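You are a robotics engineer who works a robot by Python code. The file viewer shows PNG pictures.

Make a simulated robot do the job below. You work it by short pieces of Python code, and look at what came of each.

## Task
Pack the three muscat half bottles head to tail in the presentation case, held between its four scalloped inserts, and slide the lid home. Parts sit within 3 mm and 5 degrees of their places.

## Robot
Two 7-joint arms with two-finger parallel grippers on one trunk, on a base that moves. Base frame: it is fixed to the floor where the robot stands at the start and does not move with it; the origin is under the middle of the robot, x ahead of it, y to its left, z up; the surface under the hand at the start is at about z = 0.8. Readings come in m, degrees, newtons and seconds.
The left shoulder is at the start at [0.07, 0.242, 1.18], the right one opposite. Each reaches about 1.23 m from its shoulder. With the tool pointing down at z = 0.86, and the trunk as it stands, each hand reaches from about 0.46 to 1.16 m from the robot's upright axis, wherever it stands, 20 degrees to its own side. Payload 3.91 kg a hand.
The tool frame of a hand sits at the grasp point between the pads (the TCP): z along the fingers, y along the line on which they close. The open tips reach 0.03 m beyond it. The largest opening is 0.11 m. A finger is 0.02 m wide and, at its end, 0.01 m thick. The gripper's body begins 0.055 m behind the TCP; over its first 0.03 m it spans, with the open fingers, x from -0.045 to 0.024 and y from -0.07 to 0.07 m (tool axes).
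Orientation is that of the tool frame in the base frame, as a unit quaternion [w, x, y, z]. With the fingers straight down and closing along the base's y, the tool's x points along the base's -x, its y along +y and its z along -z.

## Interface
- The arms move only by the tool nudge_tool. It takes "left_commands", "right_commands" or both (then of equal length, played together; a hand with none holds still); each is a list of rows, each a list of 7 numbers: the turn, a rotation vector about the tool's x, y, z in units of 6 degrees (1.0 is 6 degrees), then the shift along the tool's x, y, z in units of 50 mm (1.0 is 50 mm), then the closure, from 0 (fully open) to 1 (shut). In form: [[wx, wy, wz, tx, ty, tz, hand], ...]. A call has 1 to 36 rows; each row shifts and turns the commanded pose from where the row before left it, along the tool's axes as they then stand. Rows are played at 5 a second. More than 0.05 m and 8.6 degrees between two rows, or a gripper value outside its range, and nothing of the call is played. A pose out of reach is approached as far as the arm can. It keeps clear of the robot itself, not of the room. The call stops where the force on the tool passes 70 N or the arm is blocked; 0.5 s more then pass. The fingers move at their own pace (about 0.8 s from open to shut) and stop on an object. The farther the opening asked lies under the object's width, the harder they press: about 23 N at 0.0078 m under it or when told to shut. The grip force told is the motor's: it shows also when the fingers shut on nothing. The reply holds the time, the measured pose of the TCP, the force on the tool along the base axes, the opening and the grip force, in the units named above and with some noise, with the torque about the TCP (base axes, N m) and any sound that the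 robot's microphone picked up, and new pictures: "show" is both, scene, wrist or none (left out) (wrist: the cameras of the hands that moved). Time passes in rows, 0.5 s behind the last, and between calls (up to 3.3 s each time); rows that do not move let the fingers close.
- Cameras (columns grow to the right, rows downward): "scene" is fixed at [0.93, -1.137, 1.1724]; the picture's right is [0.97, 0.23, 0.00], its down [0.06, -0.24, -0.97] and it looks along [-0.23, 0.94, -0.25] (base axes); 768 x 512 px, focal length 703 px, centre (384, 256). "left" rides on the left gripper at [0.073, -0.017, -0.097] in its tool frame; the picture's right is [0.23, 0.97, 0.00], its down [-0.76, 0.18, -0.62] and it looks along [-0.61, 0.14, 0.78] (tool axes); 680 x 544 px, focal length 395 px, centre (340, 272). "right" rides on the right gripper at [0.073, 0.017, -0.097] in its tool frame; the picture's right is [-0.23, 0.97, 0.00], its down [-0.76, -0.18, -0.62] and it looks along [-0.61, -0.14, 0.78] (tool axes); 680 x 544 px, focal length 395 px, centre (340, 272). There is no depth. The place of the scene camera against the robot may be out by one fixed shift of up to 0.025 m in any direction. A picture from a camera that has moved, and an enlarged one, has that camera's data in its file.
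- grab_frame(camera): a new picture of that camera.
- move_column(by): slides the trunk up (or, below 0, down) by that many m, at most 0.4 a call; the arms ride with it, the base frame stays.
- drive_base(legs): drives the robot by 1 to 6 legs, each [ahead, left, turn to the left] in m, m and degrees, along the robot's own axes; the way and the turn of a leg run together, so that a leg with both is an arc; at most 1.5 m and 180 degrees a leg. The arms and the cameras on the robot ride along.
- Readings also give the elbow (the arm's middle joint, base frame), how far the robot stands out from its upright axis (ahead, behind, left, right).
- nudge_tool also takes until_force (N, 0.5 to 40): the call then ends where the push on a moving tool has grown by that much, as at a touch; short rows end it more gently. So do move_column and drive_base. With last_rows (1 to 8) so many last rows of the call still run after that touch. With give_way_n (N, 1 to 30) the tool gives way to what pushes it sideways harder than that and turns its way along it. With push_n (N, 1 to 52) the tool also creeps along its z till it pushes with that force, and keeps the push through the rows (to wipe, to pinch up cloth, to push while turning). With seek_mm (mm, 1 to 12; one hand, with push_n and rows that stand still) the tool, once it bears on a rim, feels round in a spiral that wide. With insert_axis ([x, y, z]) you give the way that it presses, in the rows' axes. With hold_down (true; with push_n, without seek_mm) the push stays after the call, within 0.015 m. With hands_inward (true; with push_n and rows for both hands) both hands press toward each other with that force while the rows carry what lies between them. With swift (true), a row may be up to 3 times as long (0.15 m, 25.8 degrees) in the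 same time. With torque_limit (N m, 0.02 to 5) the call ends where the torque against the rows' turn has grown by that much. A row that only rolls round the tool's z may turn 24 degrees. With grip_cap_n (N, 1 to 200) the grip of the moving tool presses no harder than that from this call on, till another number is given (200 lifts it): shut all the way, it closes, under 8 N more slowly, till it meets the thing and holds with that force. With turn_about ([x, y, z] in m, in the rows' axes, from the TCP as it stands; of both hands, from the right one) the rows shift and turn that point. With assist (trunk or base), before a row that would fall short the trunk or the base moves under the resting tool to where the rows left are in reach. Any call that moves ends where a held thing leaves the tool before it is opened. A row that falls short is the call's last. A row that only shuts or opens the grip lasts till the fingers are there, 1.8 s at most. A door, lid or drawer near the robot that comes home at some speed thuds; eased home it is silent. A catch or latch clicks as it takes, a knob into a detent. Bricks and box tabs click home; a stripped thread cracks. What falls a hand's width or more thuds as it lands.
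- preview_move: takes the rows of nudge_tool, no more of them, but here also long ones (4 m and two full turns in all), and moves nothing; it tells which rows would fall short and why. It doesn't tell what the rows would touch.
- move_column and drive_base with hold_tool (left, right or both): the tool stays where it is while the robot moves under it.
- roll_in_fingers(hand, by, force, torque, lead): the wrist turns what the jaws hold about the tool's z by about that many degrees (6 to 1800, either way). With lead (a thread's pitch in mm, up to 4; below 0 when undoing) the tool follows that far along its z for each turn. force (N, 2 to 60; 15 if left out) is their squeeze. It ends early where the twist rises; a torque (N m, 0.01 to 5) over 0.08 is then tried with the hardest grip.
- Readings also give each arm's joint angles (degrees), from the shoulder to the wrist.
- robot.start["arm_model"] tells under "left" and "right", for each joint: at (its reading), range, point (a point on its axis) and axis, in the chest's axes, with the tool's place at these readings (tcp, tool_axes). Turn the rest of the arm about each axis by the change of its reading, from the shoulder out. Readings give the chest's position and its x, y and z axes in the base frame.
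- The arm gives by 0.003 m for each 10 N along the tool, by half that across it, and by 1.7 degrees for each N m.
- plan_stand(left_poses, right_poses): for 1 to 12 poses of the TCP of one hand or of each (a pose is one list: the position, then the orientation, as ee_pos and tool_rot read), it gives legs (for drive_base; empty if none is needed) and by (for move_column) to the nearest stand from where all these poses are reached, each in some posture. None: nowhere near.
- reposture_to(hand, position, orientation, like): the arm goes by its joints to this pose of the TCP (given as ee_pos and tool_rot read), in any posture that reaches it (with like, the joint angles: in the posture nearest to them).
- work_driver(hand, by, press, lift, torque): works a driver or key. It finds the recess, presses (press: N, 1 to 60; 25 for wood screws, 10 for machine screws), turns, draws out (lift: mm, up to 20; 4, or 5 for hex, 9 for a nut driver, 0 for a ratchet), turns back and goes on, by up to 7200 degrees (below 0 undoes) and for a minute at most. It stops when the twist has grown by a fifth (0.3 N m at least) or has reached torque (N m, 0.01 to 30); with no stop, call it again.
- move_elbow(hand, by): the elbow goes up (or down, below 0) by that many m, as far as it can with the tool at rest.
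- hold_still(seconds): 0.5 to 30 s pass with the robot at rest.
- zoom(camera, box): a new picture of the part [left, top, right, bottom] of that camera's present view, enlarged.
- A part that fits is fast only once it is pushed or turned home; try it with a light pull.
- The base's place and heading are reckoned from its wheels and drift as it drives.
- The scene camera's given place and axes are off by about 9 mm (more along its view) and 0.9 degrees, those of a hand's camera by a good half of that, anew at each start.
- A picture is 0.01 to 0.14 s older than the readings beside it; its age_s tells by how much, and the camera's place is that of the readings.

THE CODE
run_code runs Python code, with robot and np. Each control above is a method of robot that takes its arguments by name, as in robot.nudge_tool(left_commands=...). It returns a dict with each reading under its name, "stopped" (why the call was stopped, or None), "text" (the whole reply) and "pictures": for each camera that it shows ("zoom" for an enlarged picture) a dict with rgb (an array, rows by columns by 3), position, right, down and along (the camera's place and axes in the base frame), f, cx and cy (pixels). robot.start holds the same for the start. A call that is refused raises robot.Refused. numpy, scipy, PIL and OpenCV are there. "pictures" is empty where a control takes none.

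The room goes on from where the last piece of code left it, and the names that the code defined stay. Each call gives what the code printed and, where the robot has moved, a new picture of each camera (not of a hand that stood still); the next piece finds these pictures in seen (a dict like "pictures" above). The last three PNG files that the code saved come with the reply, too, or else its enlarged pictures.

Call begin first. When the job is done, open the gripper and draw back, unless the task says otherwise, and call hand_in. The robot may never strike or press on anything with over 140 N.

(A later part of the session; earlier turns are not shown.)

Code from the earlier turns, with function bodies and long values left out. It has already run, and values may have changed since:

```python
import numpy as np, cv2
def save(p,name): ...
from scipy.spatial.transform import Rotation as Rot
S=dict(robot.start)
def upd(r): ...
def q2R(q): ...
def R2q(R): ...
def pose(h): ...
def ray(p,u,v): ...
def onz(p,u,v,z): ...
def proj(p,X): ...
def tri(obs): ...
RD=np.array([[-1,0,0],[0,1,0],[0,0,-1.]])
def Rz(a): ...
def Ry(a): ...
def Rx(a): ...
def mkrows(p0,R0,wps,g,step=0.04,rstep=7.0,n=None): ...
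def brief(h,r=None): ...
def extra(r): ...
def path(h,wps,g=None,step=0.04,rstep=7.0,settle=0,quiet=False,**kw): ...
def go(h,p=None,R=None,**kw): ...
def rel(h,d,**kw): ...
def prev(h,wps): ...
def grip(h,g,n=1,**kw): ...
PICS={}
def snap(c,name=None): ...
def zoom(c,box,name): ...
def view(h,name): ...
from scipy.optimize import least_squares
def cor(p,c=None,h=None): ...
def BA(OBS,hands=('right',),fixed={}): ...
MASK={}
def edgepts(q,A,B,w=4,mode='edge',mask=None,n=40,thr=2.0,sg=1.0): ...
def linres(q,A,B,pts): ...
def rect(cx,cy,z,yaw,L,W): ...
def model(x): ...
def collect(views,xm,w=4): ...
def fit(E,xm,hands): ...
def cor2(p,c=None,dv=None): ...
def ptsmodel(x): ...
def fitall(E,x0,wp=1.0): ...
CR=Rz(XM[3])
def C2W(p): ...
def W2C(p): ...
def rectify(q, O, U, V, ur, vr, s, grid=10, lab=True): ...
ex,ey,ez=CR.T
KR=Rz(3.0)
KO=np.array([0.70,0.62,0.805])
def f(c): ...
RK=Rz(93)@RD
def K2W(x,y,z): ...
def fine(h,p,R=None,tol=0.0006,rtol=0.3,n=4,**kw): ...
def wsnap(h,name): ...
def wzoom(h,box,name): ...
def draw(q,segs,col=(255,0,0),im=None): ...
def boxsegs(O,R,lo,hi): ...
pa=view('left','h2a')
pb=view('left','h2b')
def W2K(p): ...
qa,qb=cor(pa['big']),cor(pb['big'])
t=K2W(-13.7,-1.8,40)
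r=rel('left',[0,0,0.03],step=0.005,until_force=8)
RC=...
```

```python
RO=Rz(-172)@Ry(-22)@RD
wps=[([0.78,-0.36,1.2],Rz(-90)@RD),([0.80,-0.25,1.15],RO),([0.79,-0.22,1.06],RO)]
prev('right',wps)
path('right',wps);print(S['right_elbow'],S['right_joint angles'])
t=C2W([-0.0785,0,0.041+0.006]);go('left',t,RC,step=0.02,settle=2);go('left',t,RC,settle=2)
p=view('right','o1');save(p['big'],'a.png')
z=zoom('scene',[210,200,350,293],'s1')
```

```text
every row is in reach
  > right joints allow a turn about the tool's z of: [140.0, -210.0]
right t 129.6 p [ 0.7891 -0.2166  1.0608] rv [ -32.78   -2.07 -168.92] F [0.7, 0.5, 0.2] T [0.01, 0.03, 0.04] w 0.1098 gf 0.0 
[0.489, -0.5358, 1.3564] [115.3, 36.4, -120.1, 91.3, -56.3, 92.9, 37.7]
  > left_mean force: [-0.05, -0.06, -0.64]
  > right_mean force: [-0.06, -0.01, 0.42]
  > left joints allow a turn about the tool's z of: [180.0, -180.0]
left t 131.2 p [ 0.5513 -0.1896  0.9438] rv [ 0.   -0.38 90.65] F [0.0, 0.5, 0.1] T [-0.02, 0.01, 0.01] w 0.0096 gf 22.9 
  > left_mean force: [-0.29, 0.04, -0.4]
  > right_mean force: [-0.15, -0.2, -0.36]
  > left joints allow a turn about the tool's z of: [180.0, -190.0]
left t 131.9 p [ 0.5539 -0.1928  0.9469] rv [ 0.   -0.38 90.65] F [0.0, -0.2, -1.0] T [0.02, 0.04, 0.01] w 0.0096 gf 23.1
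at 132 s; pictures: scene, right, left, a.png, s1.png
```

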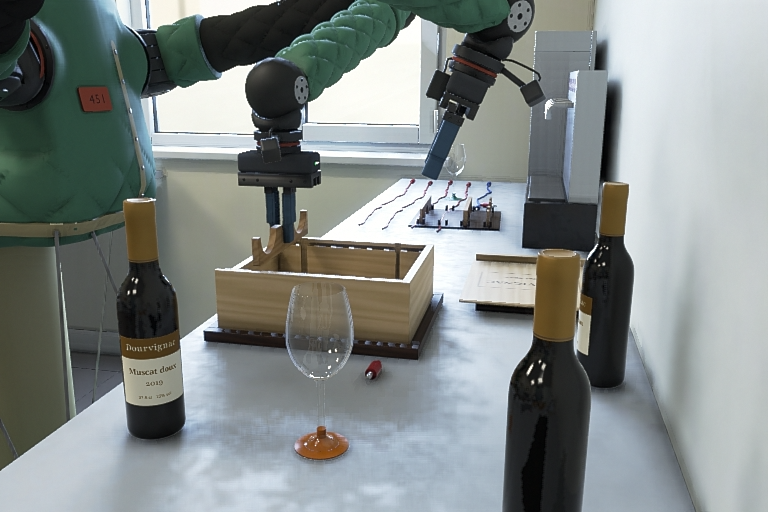

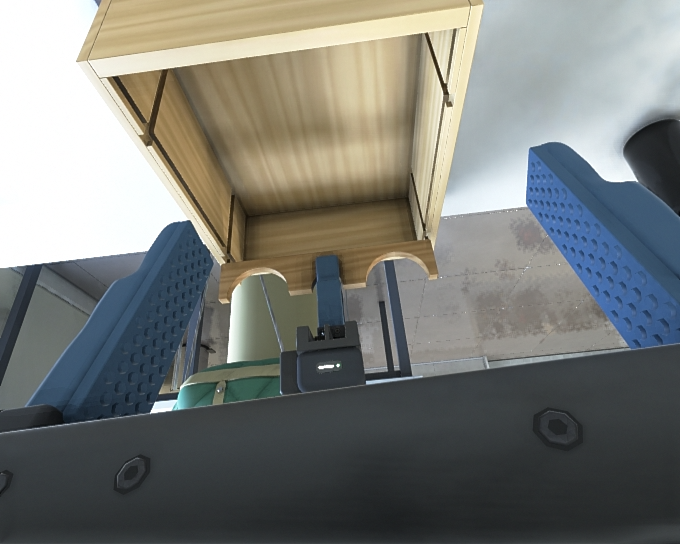

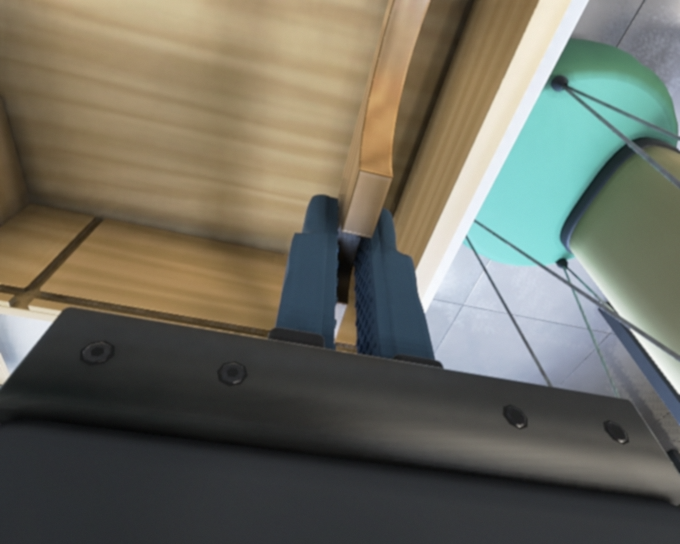

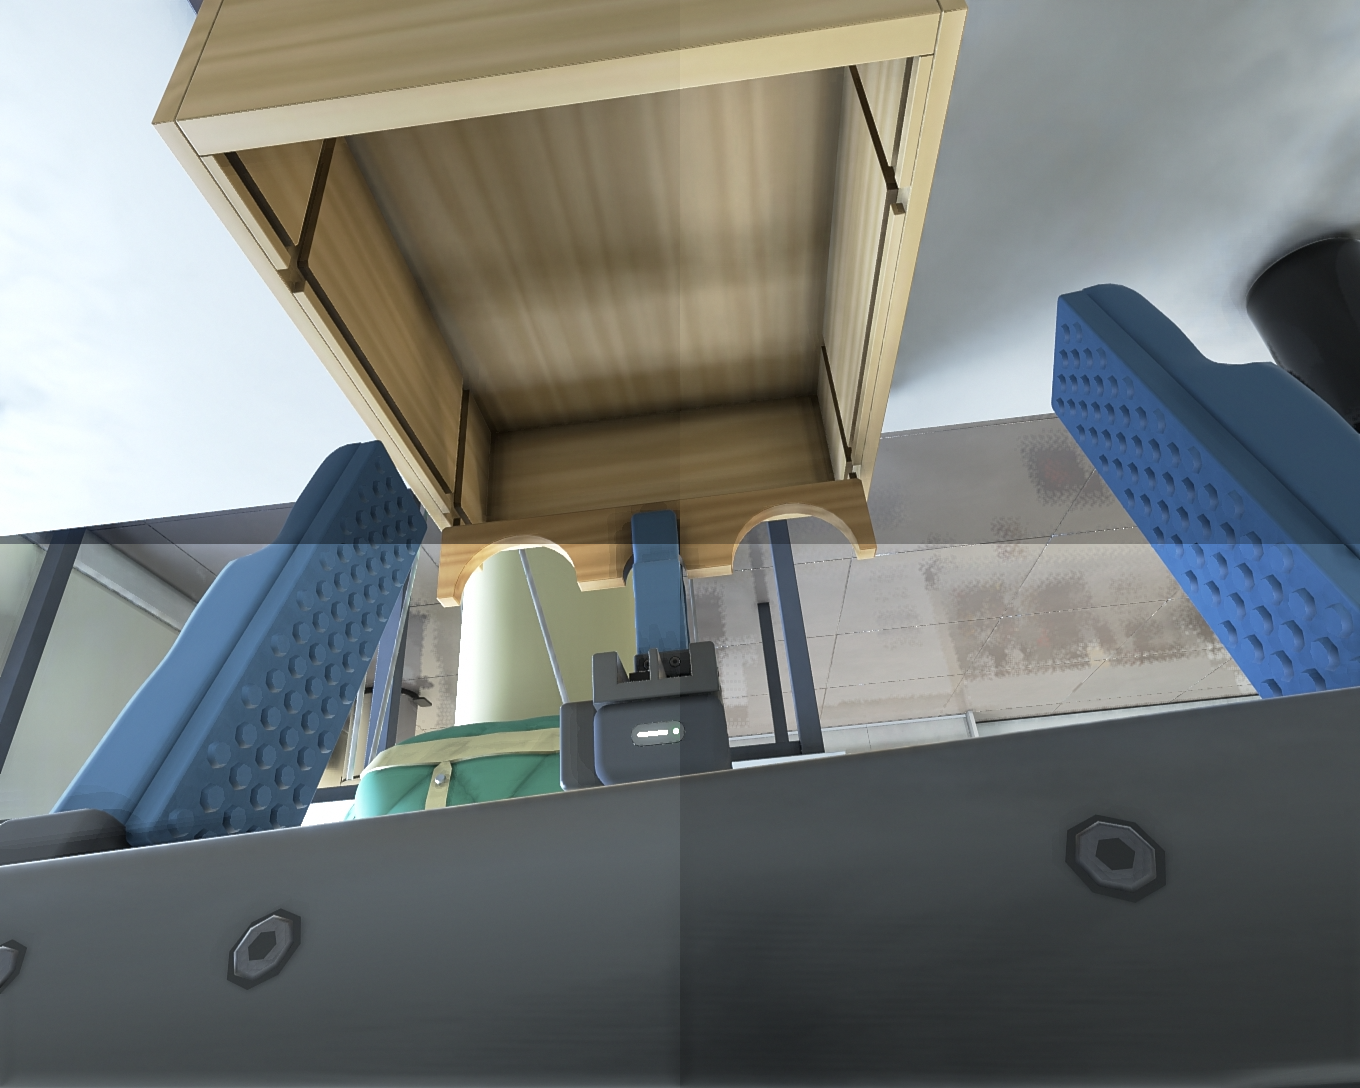

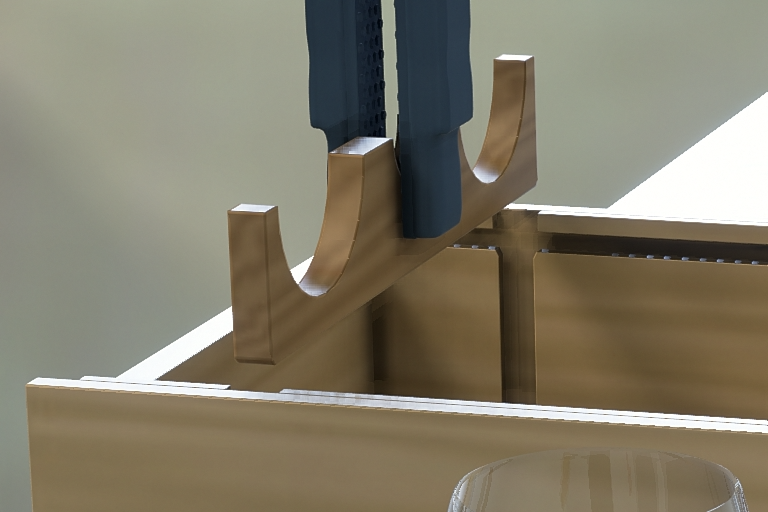

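```python
def Cm(*p): return C2W(np.array(p,float)*1e-3)
def case_edges(cam):
    c=W2C(cam)*1000;E=[]
    for s_ in(-1,1):
        E.append((Cm(-135,s_*111.3,0),Cm(135,s_*111.3,0)))
        if c[1]*s_<95:
            for xx in(-83.9,-73.2,74.8,81.8):E.append((Cm(xx,s_*100.7,-15),Cm(xx,s_*100.7,-50)))
            E.append((Cm(-70,s_*100.7,-12),Cm(70,s_*100.7,-12)))
        if c[1]*s_>112:
            E.append((Cm(-135.3,s_*111.3,0),Cm(-135.3,s_*111.3,-75)));E.append((Cm(135.3,s_*111.3,0),Cm(135.3,s_*111.3,-75)))
        elif c[0]>136:E.append((Cm(135.3,s_*111.3,0),Cm(135.3,s_*111.3,-75)))
        elif c[0]<-136:E.append((Cm(-135.3,s_*111.3,0),Cm(-135.3,s_*111.3,-75)))
    E.append((Cm(135.3,-111,0),Cm(135.3,111,0)));E.append((Cm(124.7,-100,0),Cm(124.7,100,0)))
    return E
def applyd(q,d,piv):
    q=dict(q);R=Rot.from_rotvec(d[3:]).as_matrix();q['position']=piv+d[:3]+R@(q['position']-piv)
    for k in('right','down','along'):q[k]=R@q[k]
    return q
def localise(p,edges=None,ws=(6,3,2),sp=0.002,sr=0.002,d0=None,mask='auto',verb=True):
    q0=cor(p);piv=q0['position'];d=np.zeros(6) if d0 is None else d0.copy()
    if mask=='auto':mask=MASK[p['hand']] if p['rgb'].shape[1]==1360 else None
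    edges=edges or case_edges(piv)
    for w in ws:
        q=applyd(q0,d,piv);E=[(A,B,edgepts(q,A,B,w,mask=mask,sg=1.4 if p['hand']=='left' else 1.0)) for A,B in edges];E=[e for e in E if e[2] is not None]
        def f(d):
            q=applyd(q0,d,piv);return np.concatenate([linres(q,*e)/0.5 for e in E]+[d[:3]/sp,d[3:]/sr])
        s=least_squares(f,d,x_scale=.001,loss='cauchy');d=s.x
    if verb:print('loc',len(E),'edges med',np.median(abs(s.fun[:-6]))*.5,'d',(d[:3]*1000).round(1),np.degrees(d[3:]).round(2))
    q=applyd(q0,d,piv);q['d']=d;return q
q=localise(PICS['o1']['big']);DR=q['d']
zs=zoom('scene',[190,190,460,370],'scz2');zs['hand']='scene'
qs=localise(zs,sp=0.005,sr=0.005);DS=qs['d']
def useD(p,d):
    q=cor(p);return applyd(q,d,q['position'])
def scz_(box,name='tmp'):
    p=robot.zoom(camera='scene',box=[int(b) for b in box])['pictures']['zoom'];p['hand']='scene';return useD(p,DS)
s1=scz_([210,200,350,293])
zr=useD(wzoom('right',[200,180,460,310],'t'),DR)
a=rectify(zr,Cm(-73.5,0,0),ey,ez,(-120,120),(-25,55),6)
b=np.hstack([rectify(s1,Cm(0,yy,0),ex,ez,(-108,-48),(-25,55),12)[:,:720] for yy in(-103.5,103.5)])
save(np.vstack([a,b]),'a.png');save(draw(qs,case_edges(qs['position'])),'b.png')
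print(W2C(pose('left')[0])*1000)
```

```text
loc 11 edges med 0.39806745043740566 d [ 4.6 -0.1  4.2] [-0.05  0.04  0.04]
loc 12 edges med 0.15079393840812258 d [ 0.8 -1.2  1.3] [-0.08  0.09  0.01]
[-77.617   -1.4576  47.5927]
at 132 s; pictures: scz2.png, a.png, b.png
```

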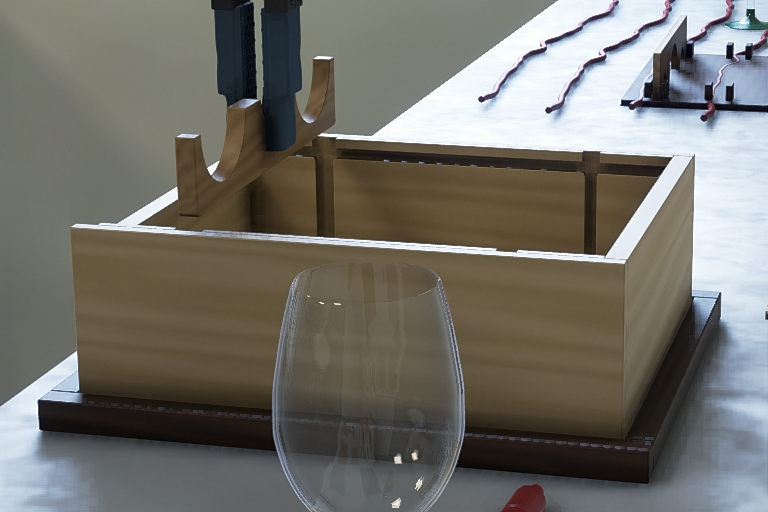

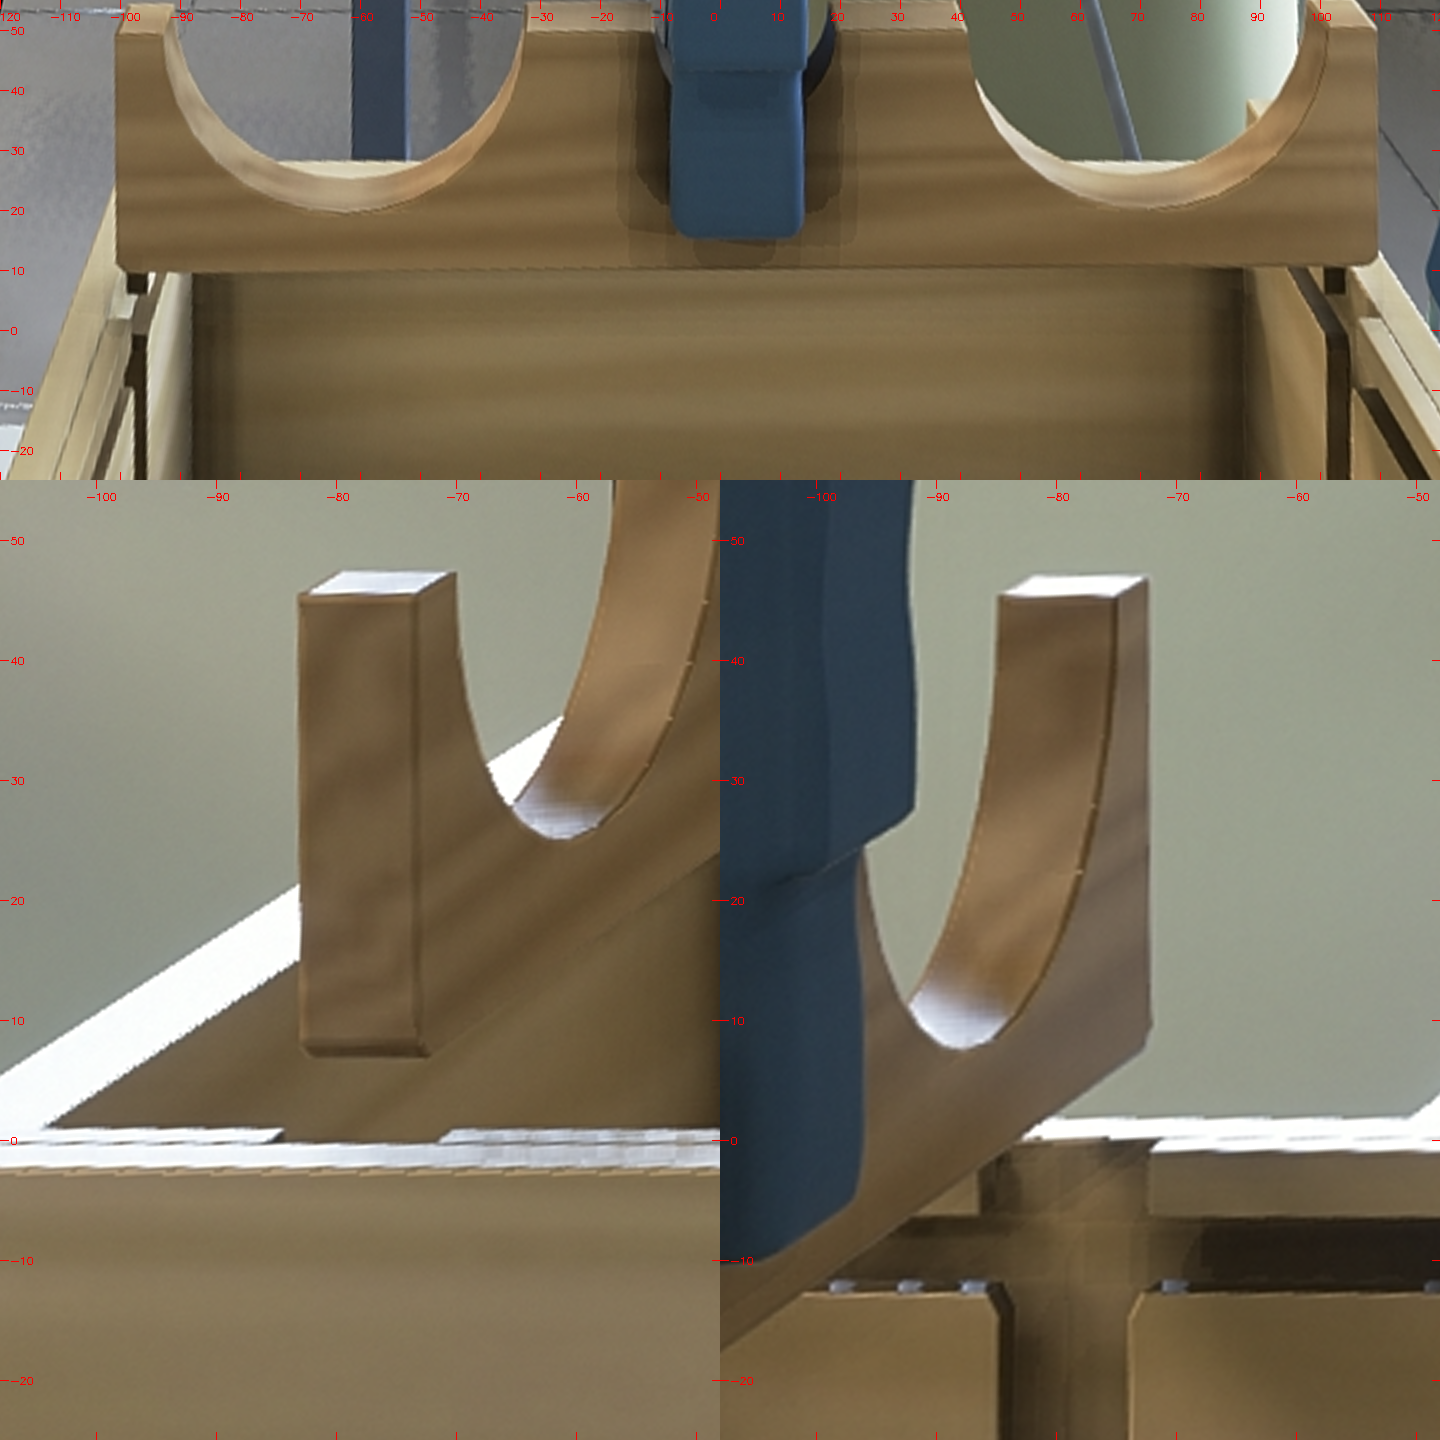

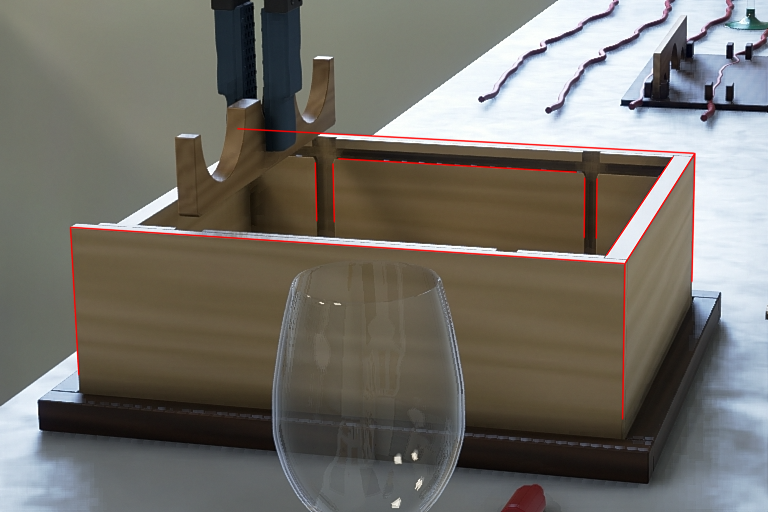

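```python
q=localise(PICS['o1']['big'],ws=(14,8,4,2),sp=0.004,sr=0.004);DR=q['d']
im=draw(q,case_edges(q['position']));im=draw(cor(PICS['o1']['big']),case_edges(q['position']),(0,0,255),im)
save(im[:620,100:1000],'b.png')
zr=useD(wzoom('right',[200,180,460,310],'t'),DR)
save(rectify(zr,Cm(-73.0,0,0),ey,ez,(-120,120),(-45,55),6),'a.png')
```

```text
loc 11 edges med 0.3685644905783543 d [ 0.5 -2.1 -2.9] [-0.09  0.02  0.1 ]
at 132 s; pictures: b.png, a.png
```

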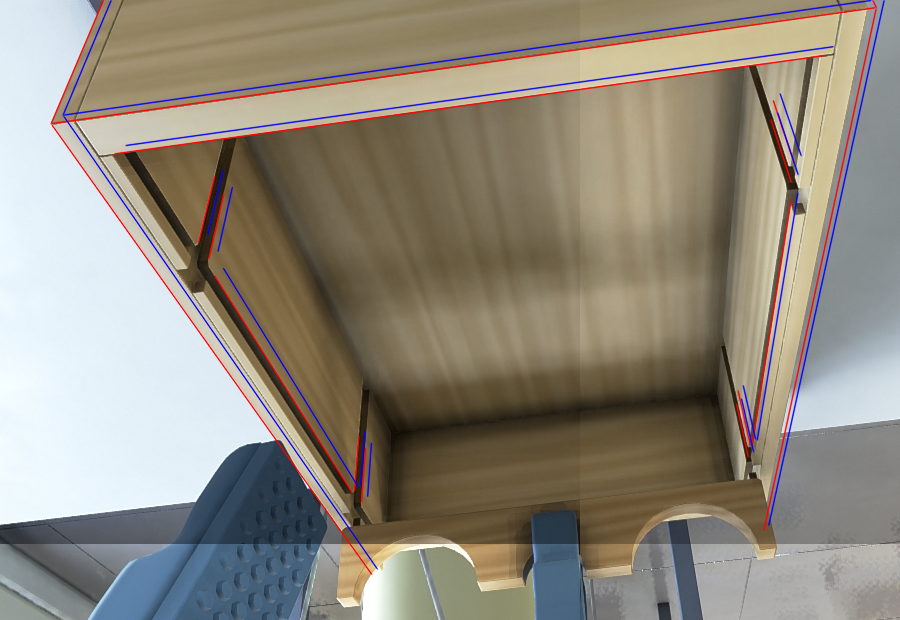

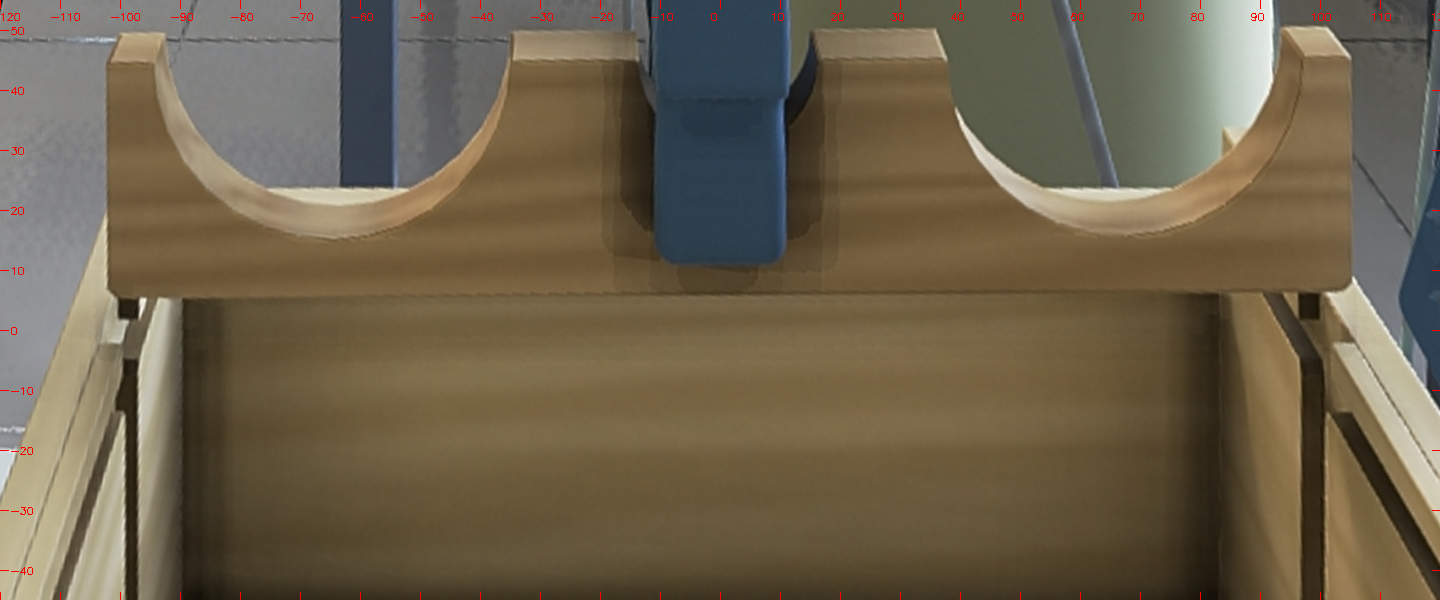

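```python
def relC(h,d,**kw): return rel(h,CR@np.array(d,float)*1e-3,**kw)
def cpos(h): return (W2C(pose(h)[0])*1000).round(1)
relC('left',[-0.8,-0.8,-4],step=0.002,until_force=4);print(cpos('left'))
r=relC('left',[0,0,-22],step=0.002,until_force=4);print(cpos('left'))
def obs(xf,yr=(-120,120),zr_=(-60,55),box=[200,150,460,310],sbox=[210,200,350,293]):
    s1=scz_(sbox);zr=useD(wzoom('right',box,'t'),DR)
    a=rectify(zr,Cm(xf,0,0),ey,ez,yr,zr_,6)
    save(a,'a.png');save(s1,'b.png')
obs(-73)
```

```text
> left joints allow a turn about the tool's z of: [180.0, -190.0]
left t 133.3 p [ 0.5535 -0.1936  0.9433] rv [ 0.   -0.25 90.65] F [0.1, -0.6, 0.0] T [0.01, -0.01, -0.03] w 0.0096 gf 23.1 
[-77.9  -2.3  44. ]
  > left joints allow a turn about the tool's z of: [180.0, -180.0]
  > stopped in row 8 (left hand): the force on the tool changed by as much as was asked; the commanded pose now lies on the row's line, as far along as the tool got
left t 135.4 p [ 0.5526 -0.1942  0.9323] rv [-0.26  0.   90.97] F [-0.3, 1.0, -0.1] T [0.0, -0.03, 0.01] w 0.0096 gf 22.9 STOP:stopped in row 8 (left hand): the force on the tool changed by as much as was asked; the commanded pose now lies on the row's line, as far along as the tool got
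[-78.8  -2.8  33. ]
at 135 s; pictures: scene, left, a.png, b.png
```

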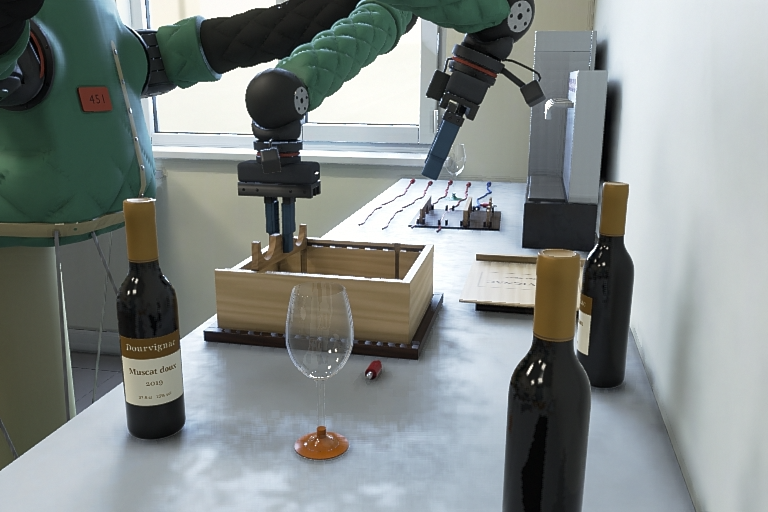

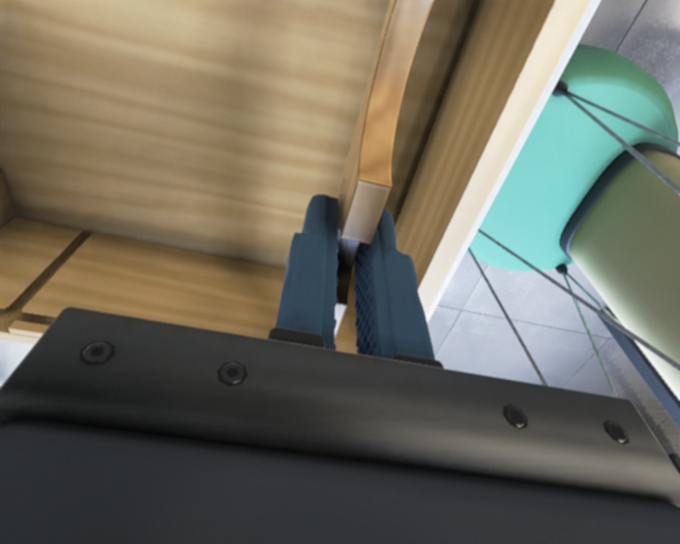

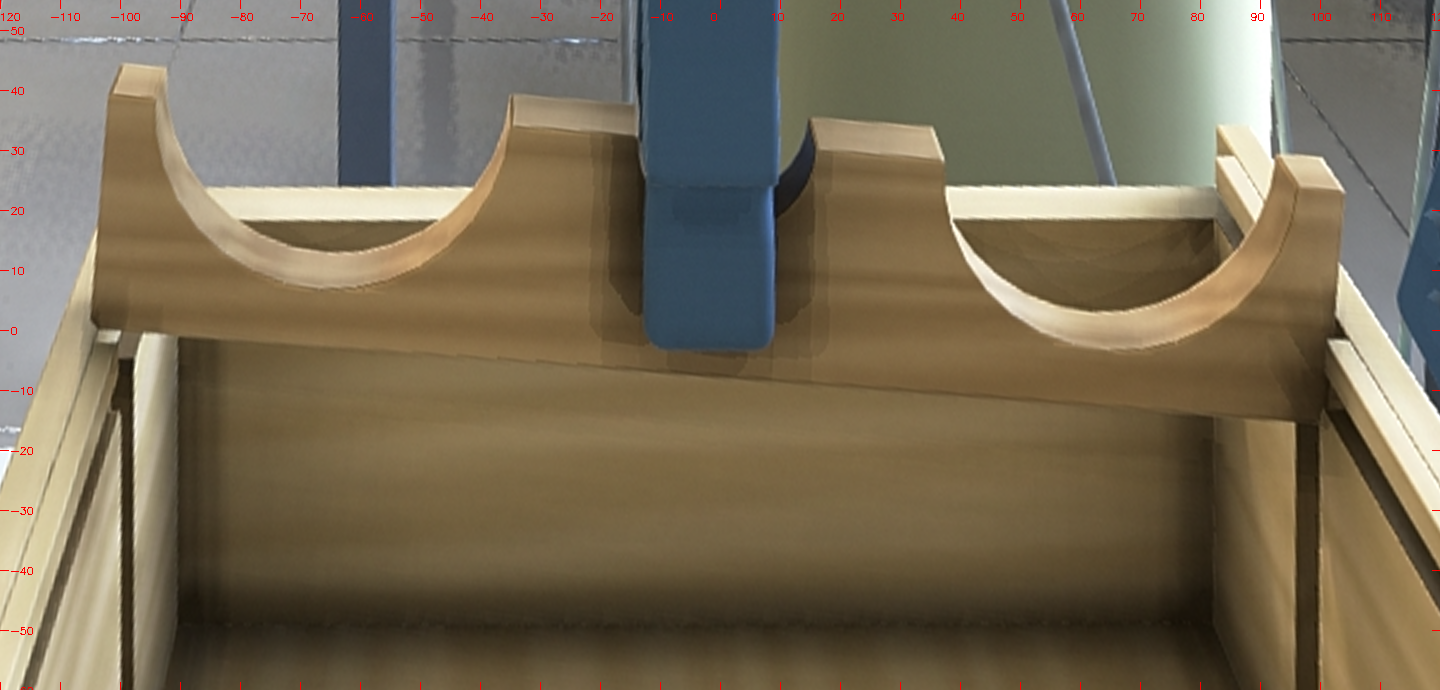

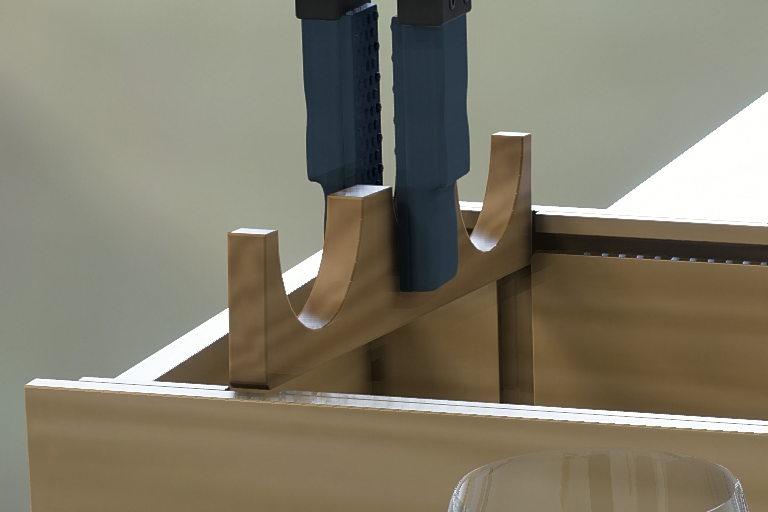

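```python
r=relC('left',[0.3,2.2,0.5],step=0.001,until_force=4);print(cpos('left'))
def pick_loc(p,picks,sp=0.004,sr=0.003):
    q0=cor(p);piv=q0['position']
    def f(d):
        q=applyd(q0,d,piv);return np.concatenate([proj(q,X_)-uv for uv,X_ in picks]+[d[:3]/sp,d[3:]/sr])
    s=least_squares(f,np.zeros(6),x_scale=.001);print(s.fun.round(1),s.x);return s.x
d0=pick_loc(PICS['o1']['big'],[((152,123),Cm(135.3,111.3,0)),((967,8),Cm(135.3,-111.3,0)),((492,431),Cm(-124.7,100.7,-90.5)),((814,395),Cm(-124.7,-100.7,-90.5))])
p=view('right','o2');q=localise(p['big'],ws=(3,2),d0=d0,sp=0.004,sr=0.003);DR=q['d']
save(draw(q,case_edges(q['position']))[:620,100:1000],'c.png')
obs(-73)
```

```text
> left joints allow a turn about the tool's z of: [180.0, -180.0]
left t 136.3 p [ 0.5543 -0.1922  0.9338] rv [-0.38  0.26 90.97] F [-0.5, -0.4, -0.4] T [-0.04, -0.03, -0.04] w 0.0096 gf 22.9 
[-77.1  -0.9  34.5]
[ 0.2 -0.4 -0.4  0.5 -1.9  1.3  2.5 -1.5  0.4 -1.   0.  -0.1 -0.1  0.6] [ 0.0018 -0.0039  0.0001 -0.0003 -0.0002  0.0017]
loc 15 edges med 0.28543426941018646 d [ 1.6 -4.1 -0.3] [-0.02 -0.07 -0.13]
at 137 s; pictures: scene, c.png, a.png, b.png
```

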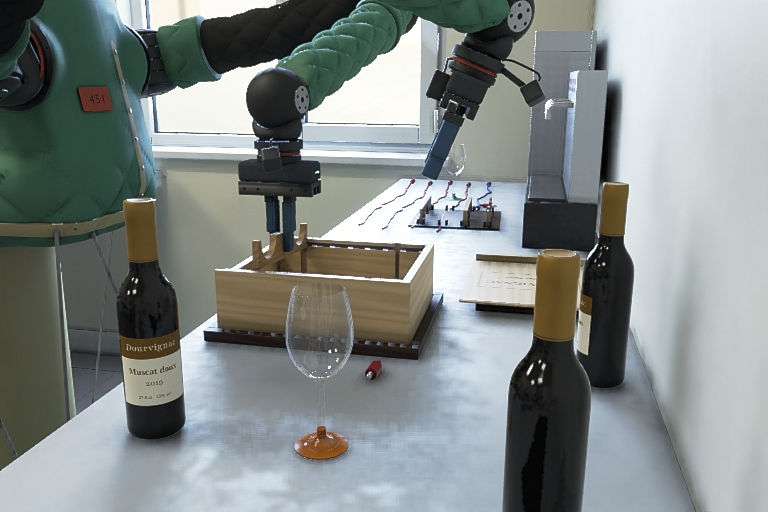

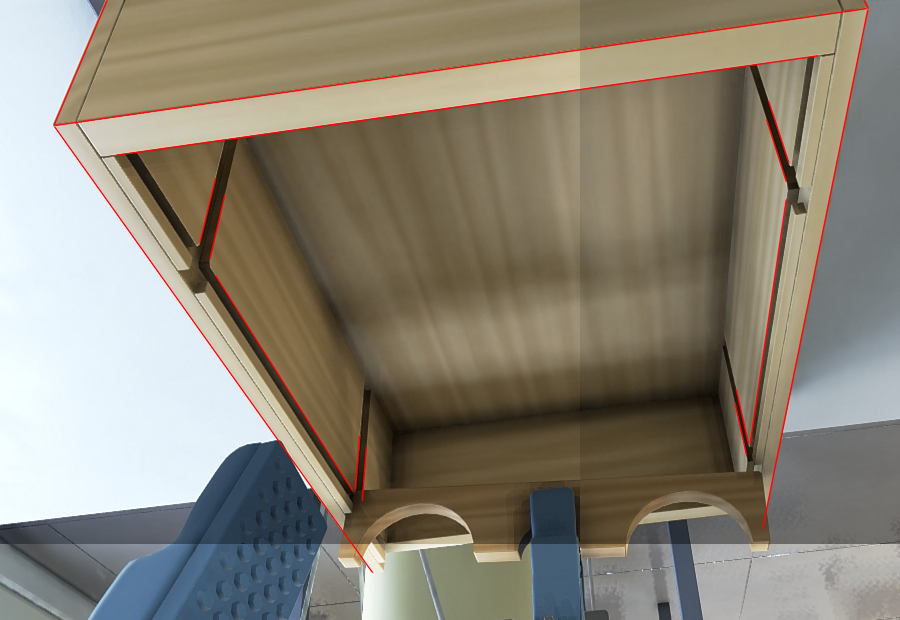

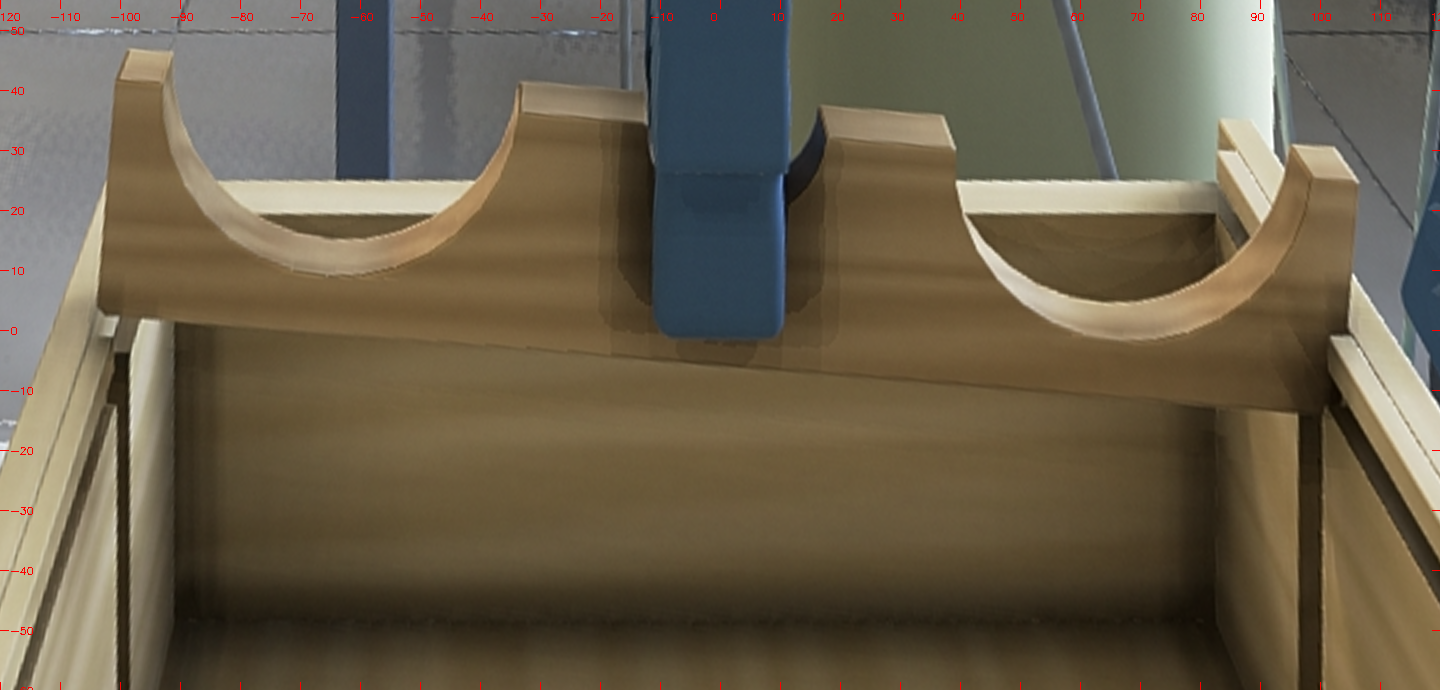

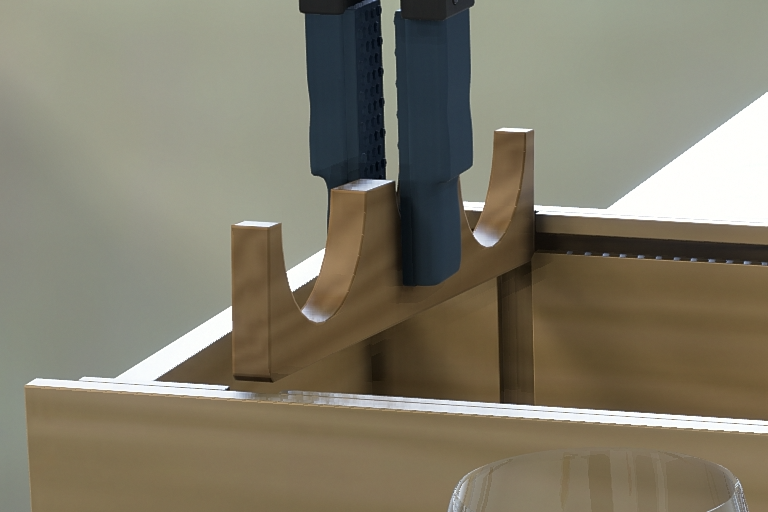

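```python
def turn(h,piv,axis,ang,shift=(0,0,0),n=4,**kw):
    p,R=pose(h);wps=[]
    for i in range(1,n+1):
        Q=Rot.from_rotvec(np.array(axis)*np.radians(ang)*i/n).as_matrix()
        wps.append((piv+Q@(p-piv)+np.array(shift)*i/n,Q@R))
    return path(h,wps,**kw)
r=turn('left',Cm(-78,103.6,-13),ex,4.4,shift=CR@np.array([-0.0006,0.0003,0.0]),n=6,until_force=5);print(cpos('left'))
obs(-73)
```

```text
> left joints allow a turn about the tool's z of: [180.0, -180.0]
left t 138.4 p [ 0.5532 -0.1939  0.9274] rv [ 3.32 -3.32 90.85] F [0.0, -0.1, -0.1] T [-0.01, -0.01, -0.04] w 0.0096 gf 23.3 
[-78.2  -2.5  28.1]
at 138 s; pictures: scene, left, a.png, b.png
```

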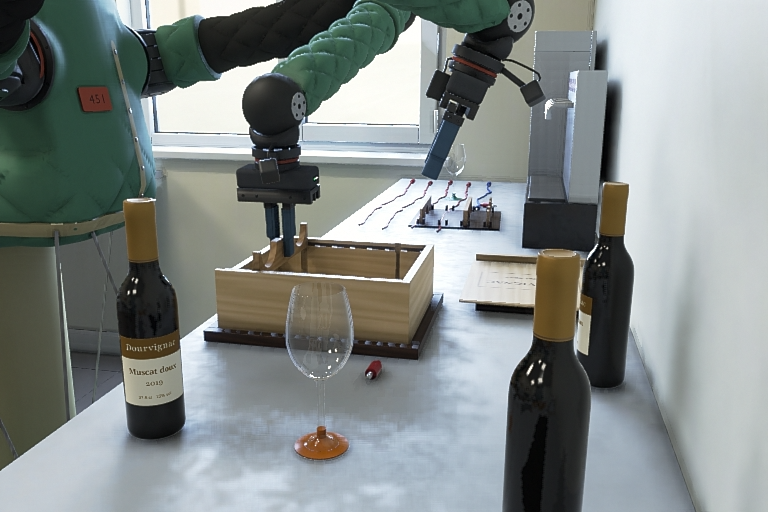

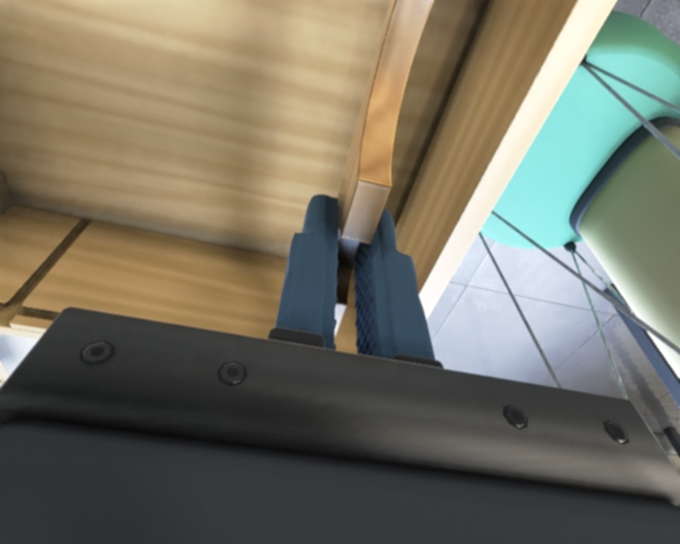

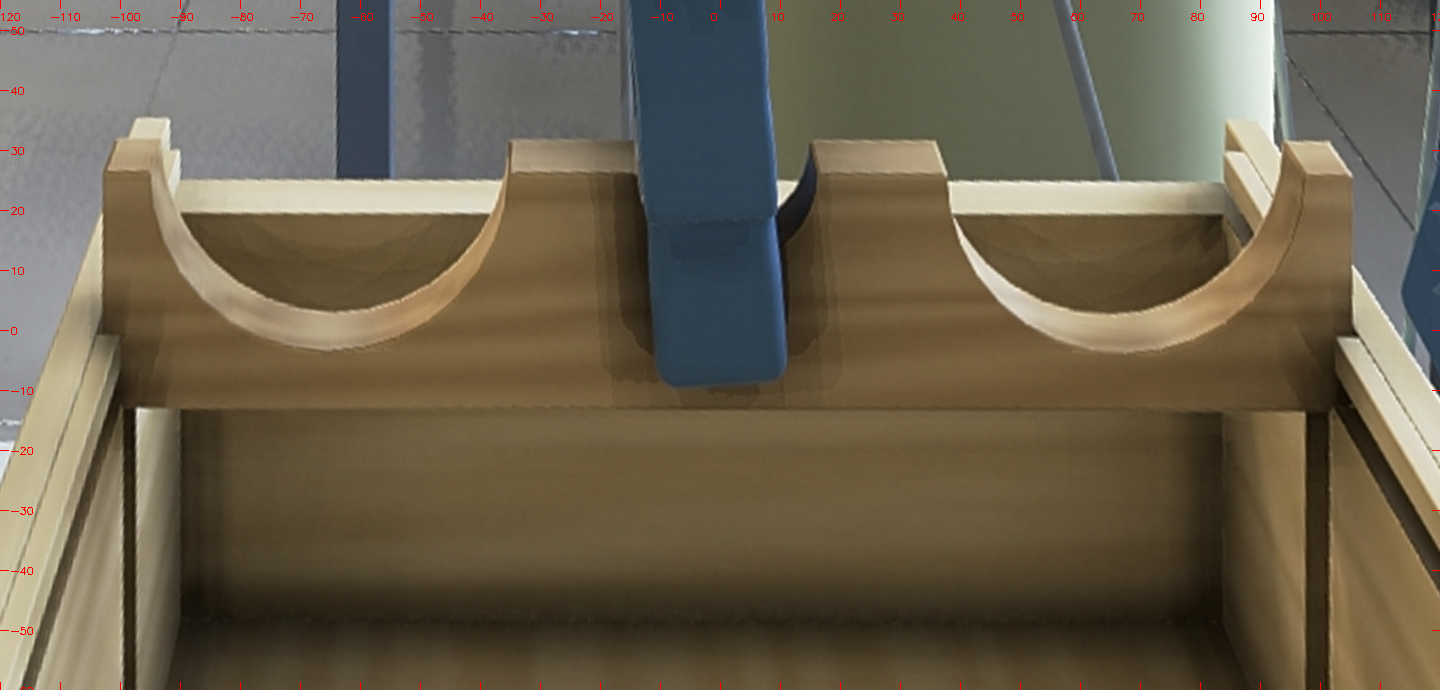

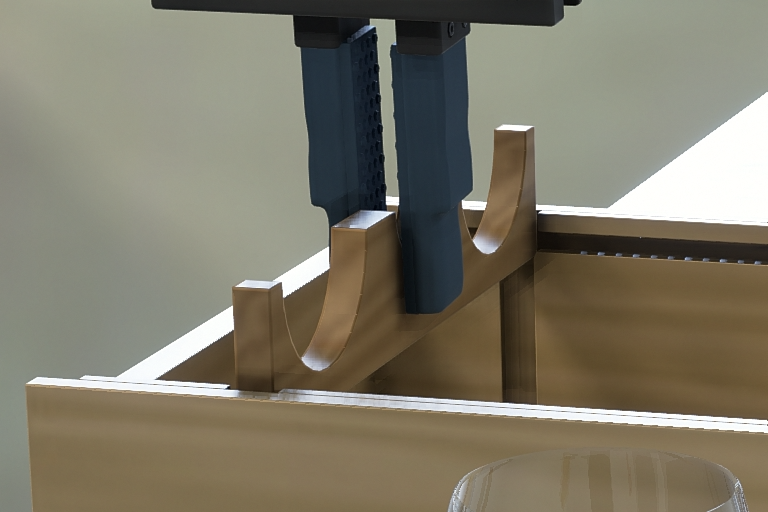

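```python
r=relC('left',[0,0,-30],step=0.002,until_force=5);print(cpos('left'))
obs(-73,zr_=(-95,30),box=[200,130,460,300])
```

```text
> left joints allow a turn about the tool's z of: [180.0, -160.0]
left t 141.7 p [ 0.5518 -0.1938  0.8964] rv [ 3.32 -3.44 90.85] F [1.3, -0.4, 0.1] T [-0.04, 0.0, -0.07] w 0.0096 gf 22.9 
[-79.6  -2.4  -2.9]
at 142 s; pictures: scene, left, a.png, b.png
```

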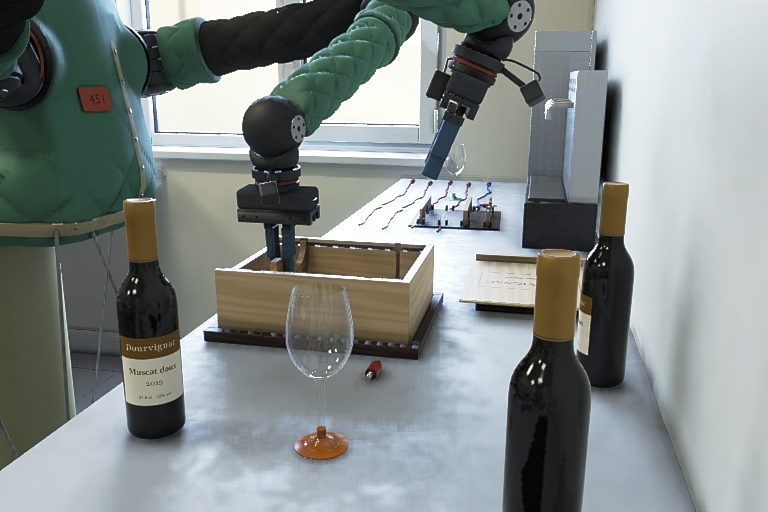

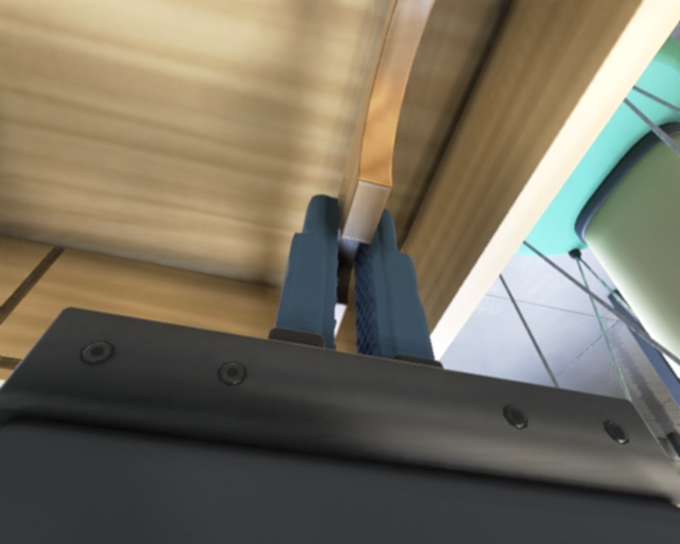

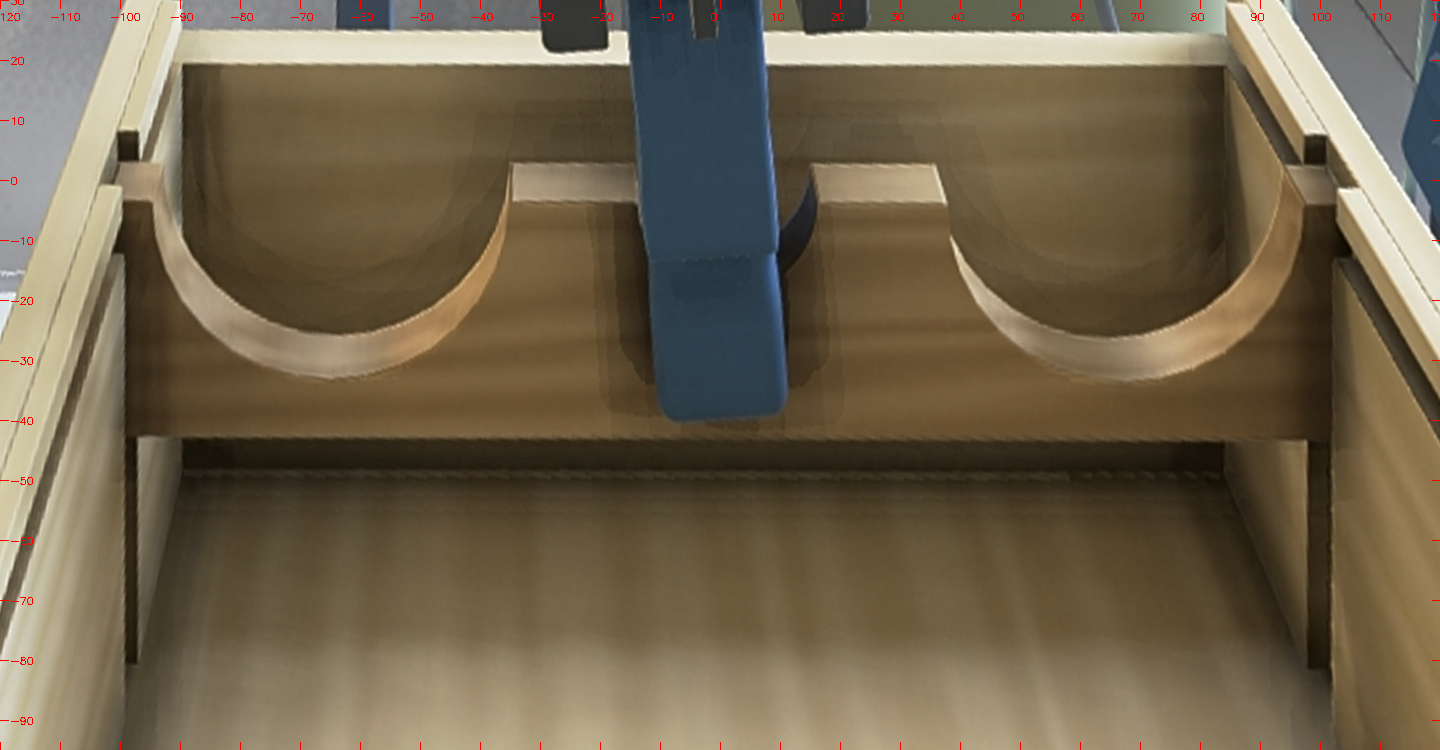

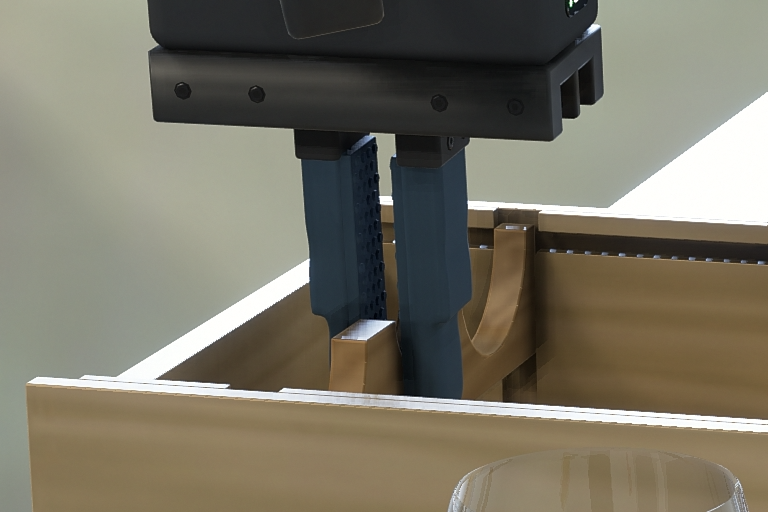

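```python
r=relC('left',[0.7,0,-52],step=0.002,until_force=6);print(cpos('left'))
r=upd(robot.hold_still(seconds=1));extra(r)
obs(-73,zr_=(-100,10),box=[200,130,460,300])
```

```text
> left joints allow a turn about the tool's z of: [180.0, -160.0]
  > stopped in row 27 (left hand): the force on the tool changed by as much as was asked; the commanded pose now lies on the row's line, as far along as the tool got
left t 147.7 p [ 0.553  -0.1937  0.8496] rv [ 3.32 -3.32 90.85] F [0.5, -0.4, 1.6] T [-0.02, -0.01, -0.03] w 0.0096 gf 22.9 STOP:stopped in row 27 (left hand): the force on the tool changed by as much as was asked; the commanded pose now lies on the row's line, as far along as the tool got
[-78.4  -2.3 -49.7]
  > left_mean force: [0.23, 0.3, 1.66]
  > right_mean force: [-0.12, 0.15, 0.0]
at 149 s; pictures: scene, left, a.png, b.png
```

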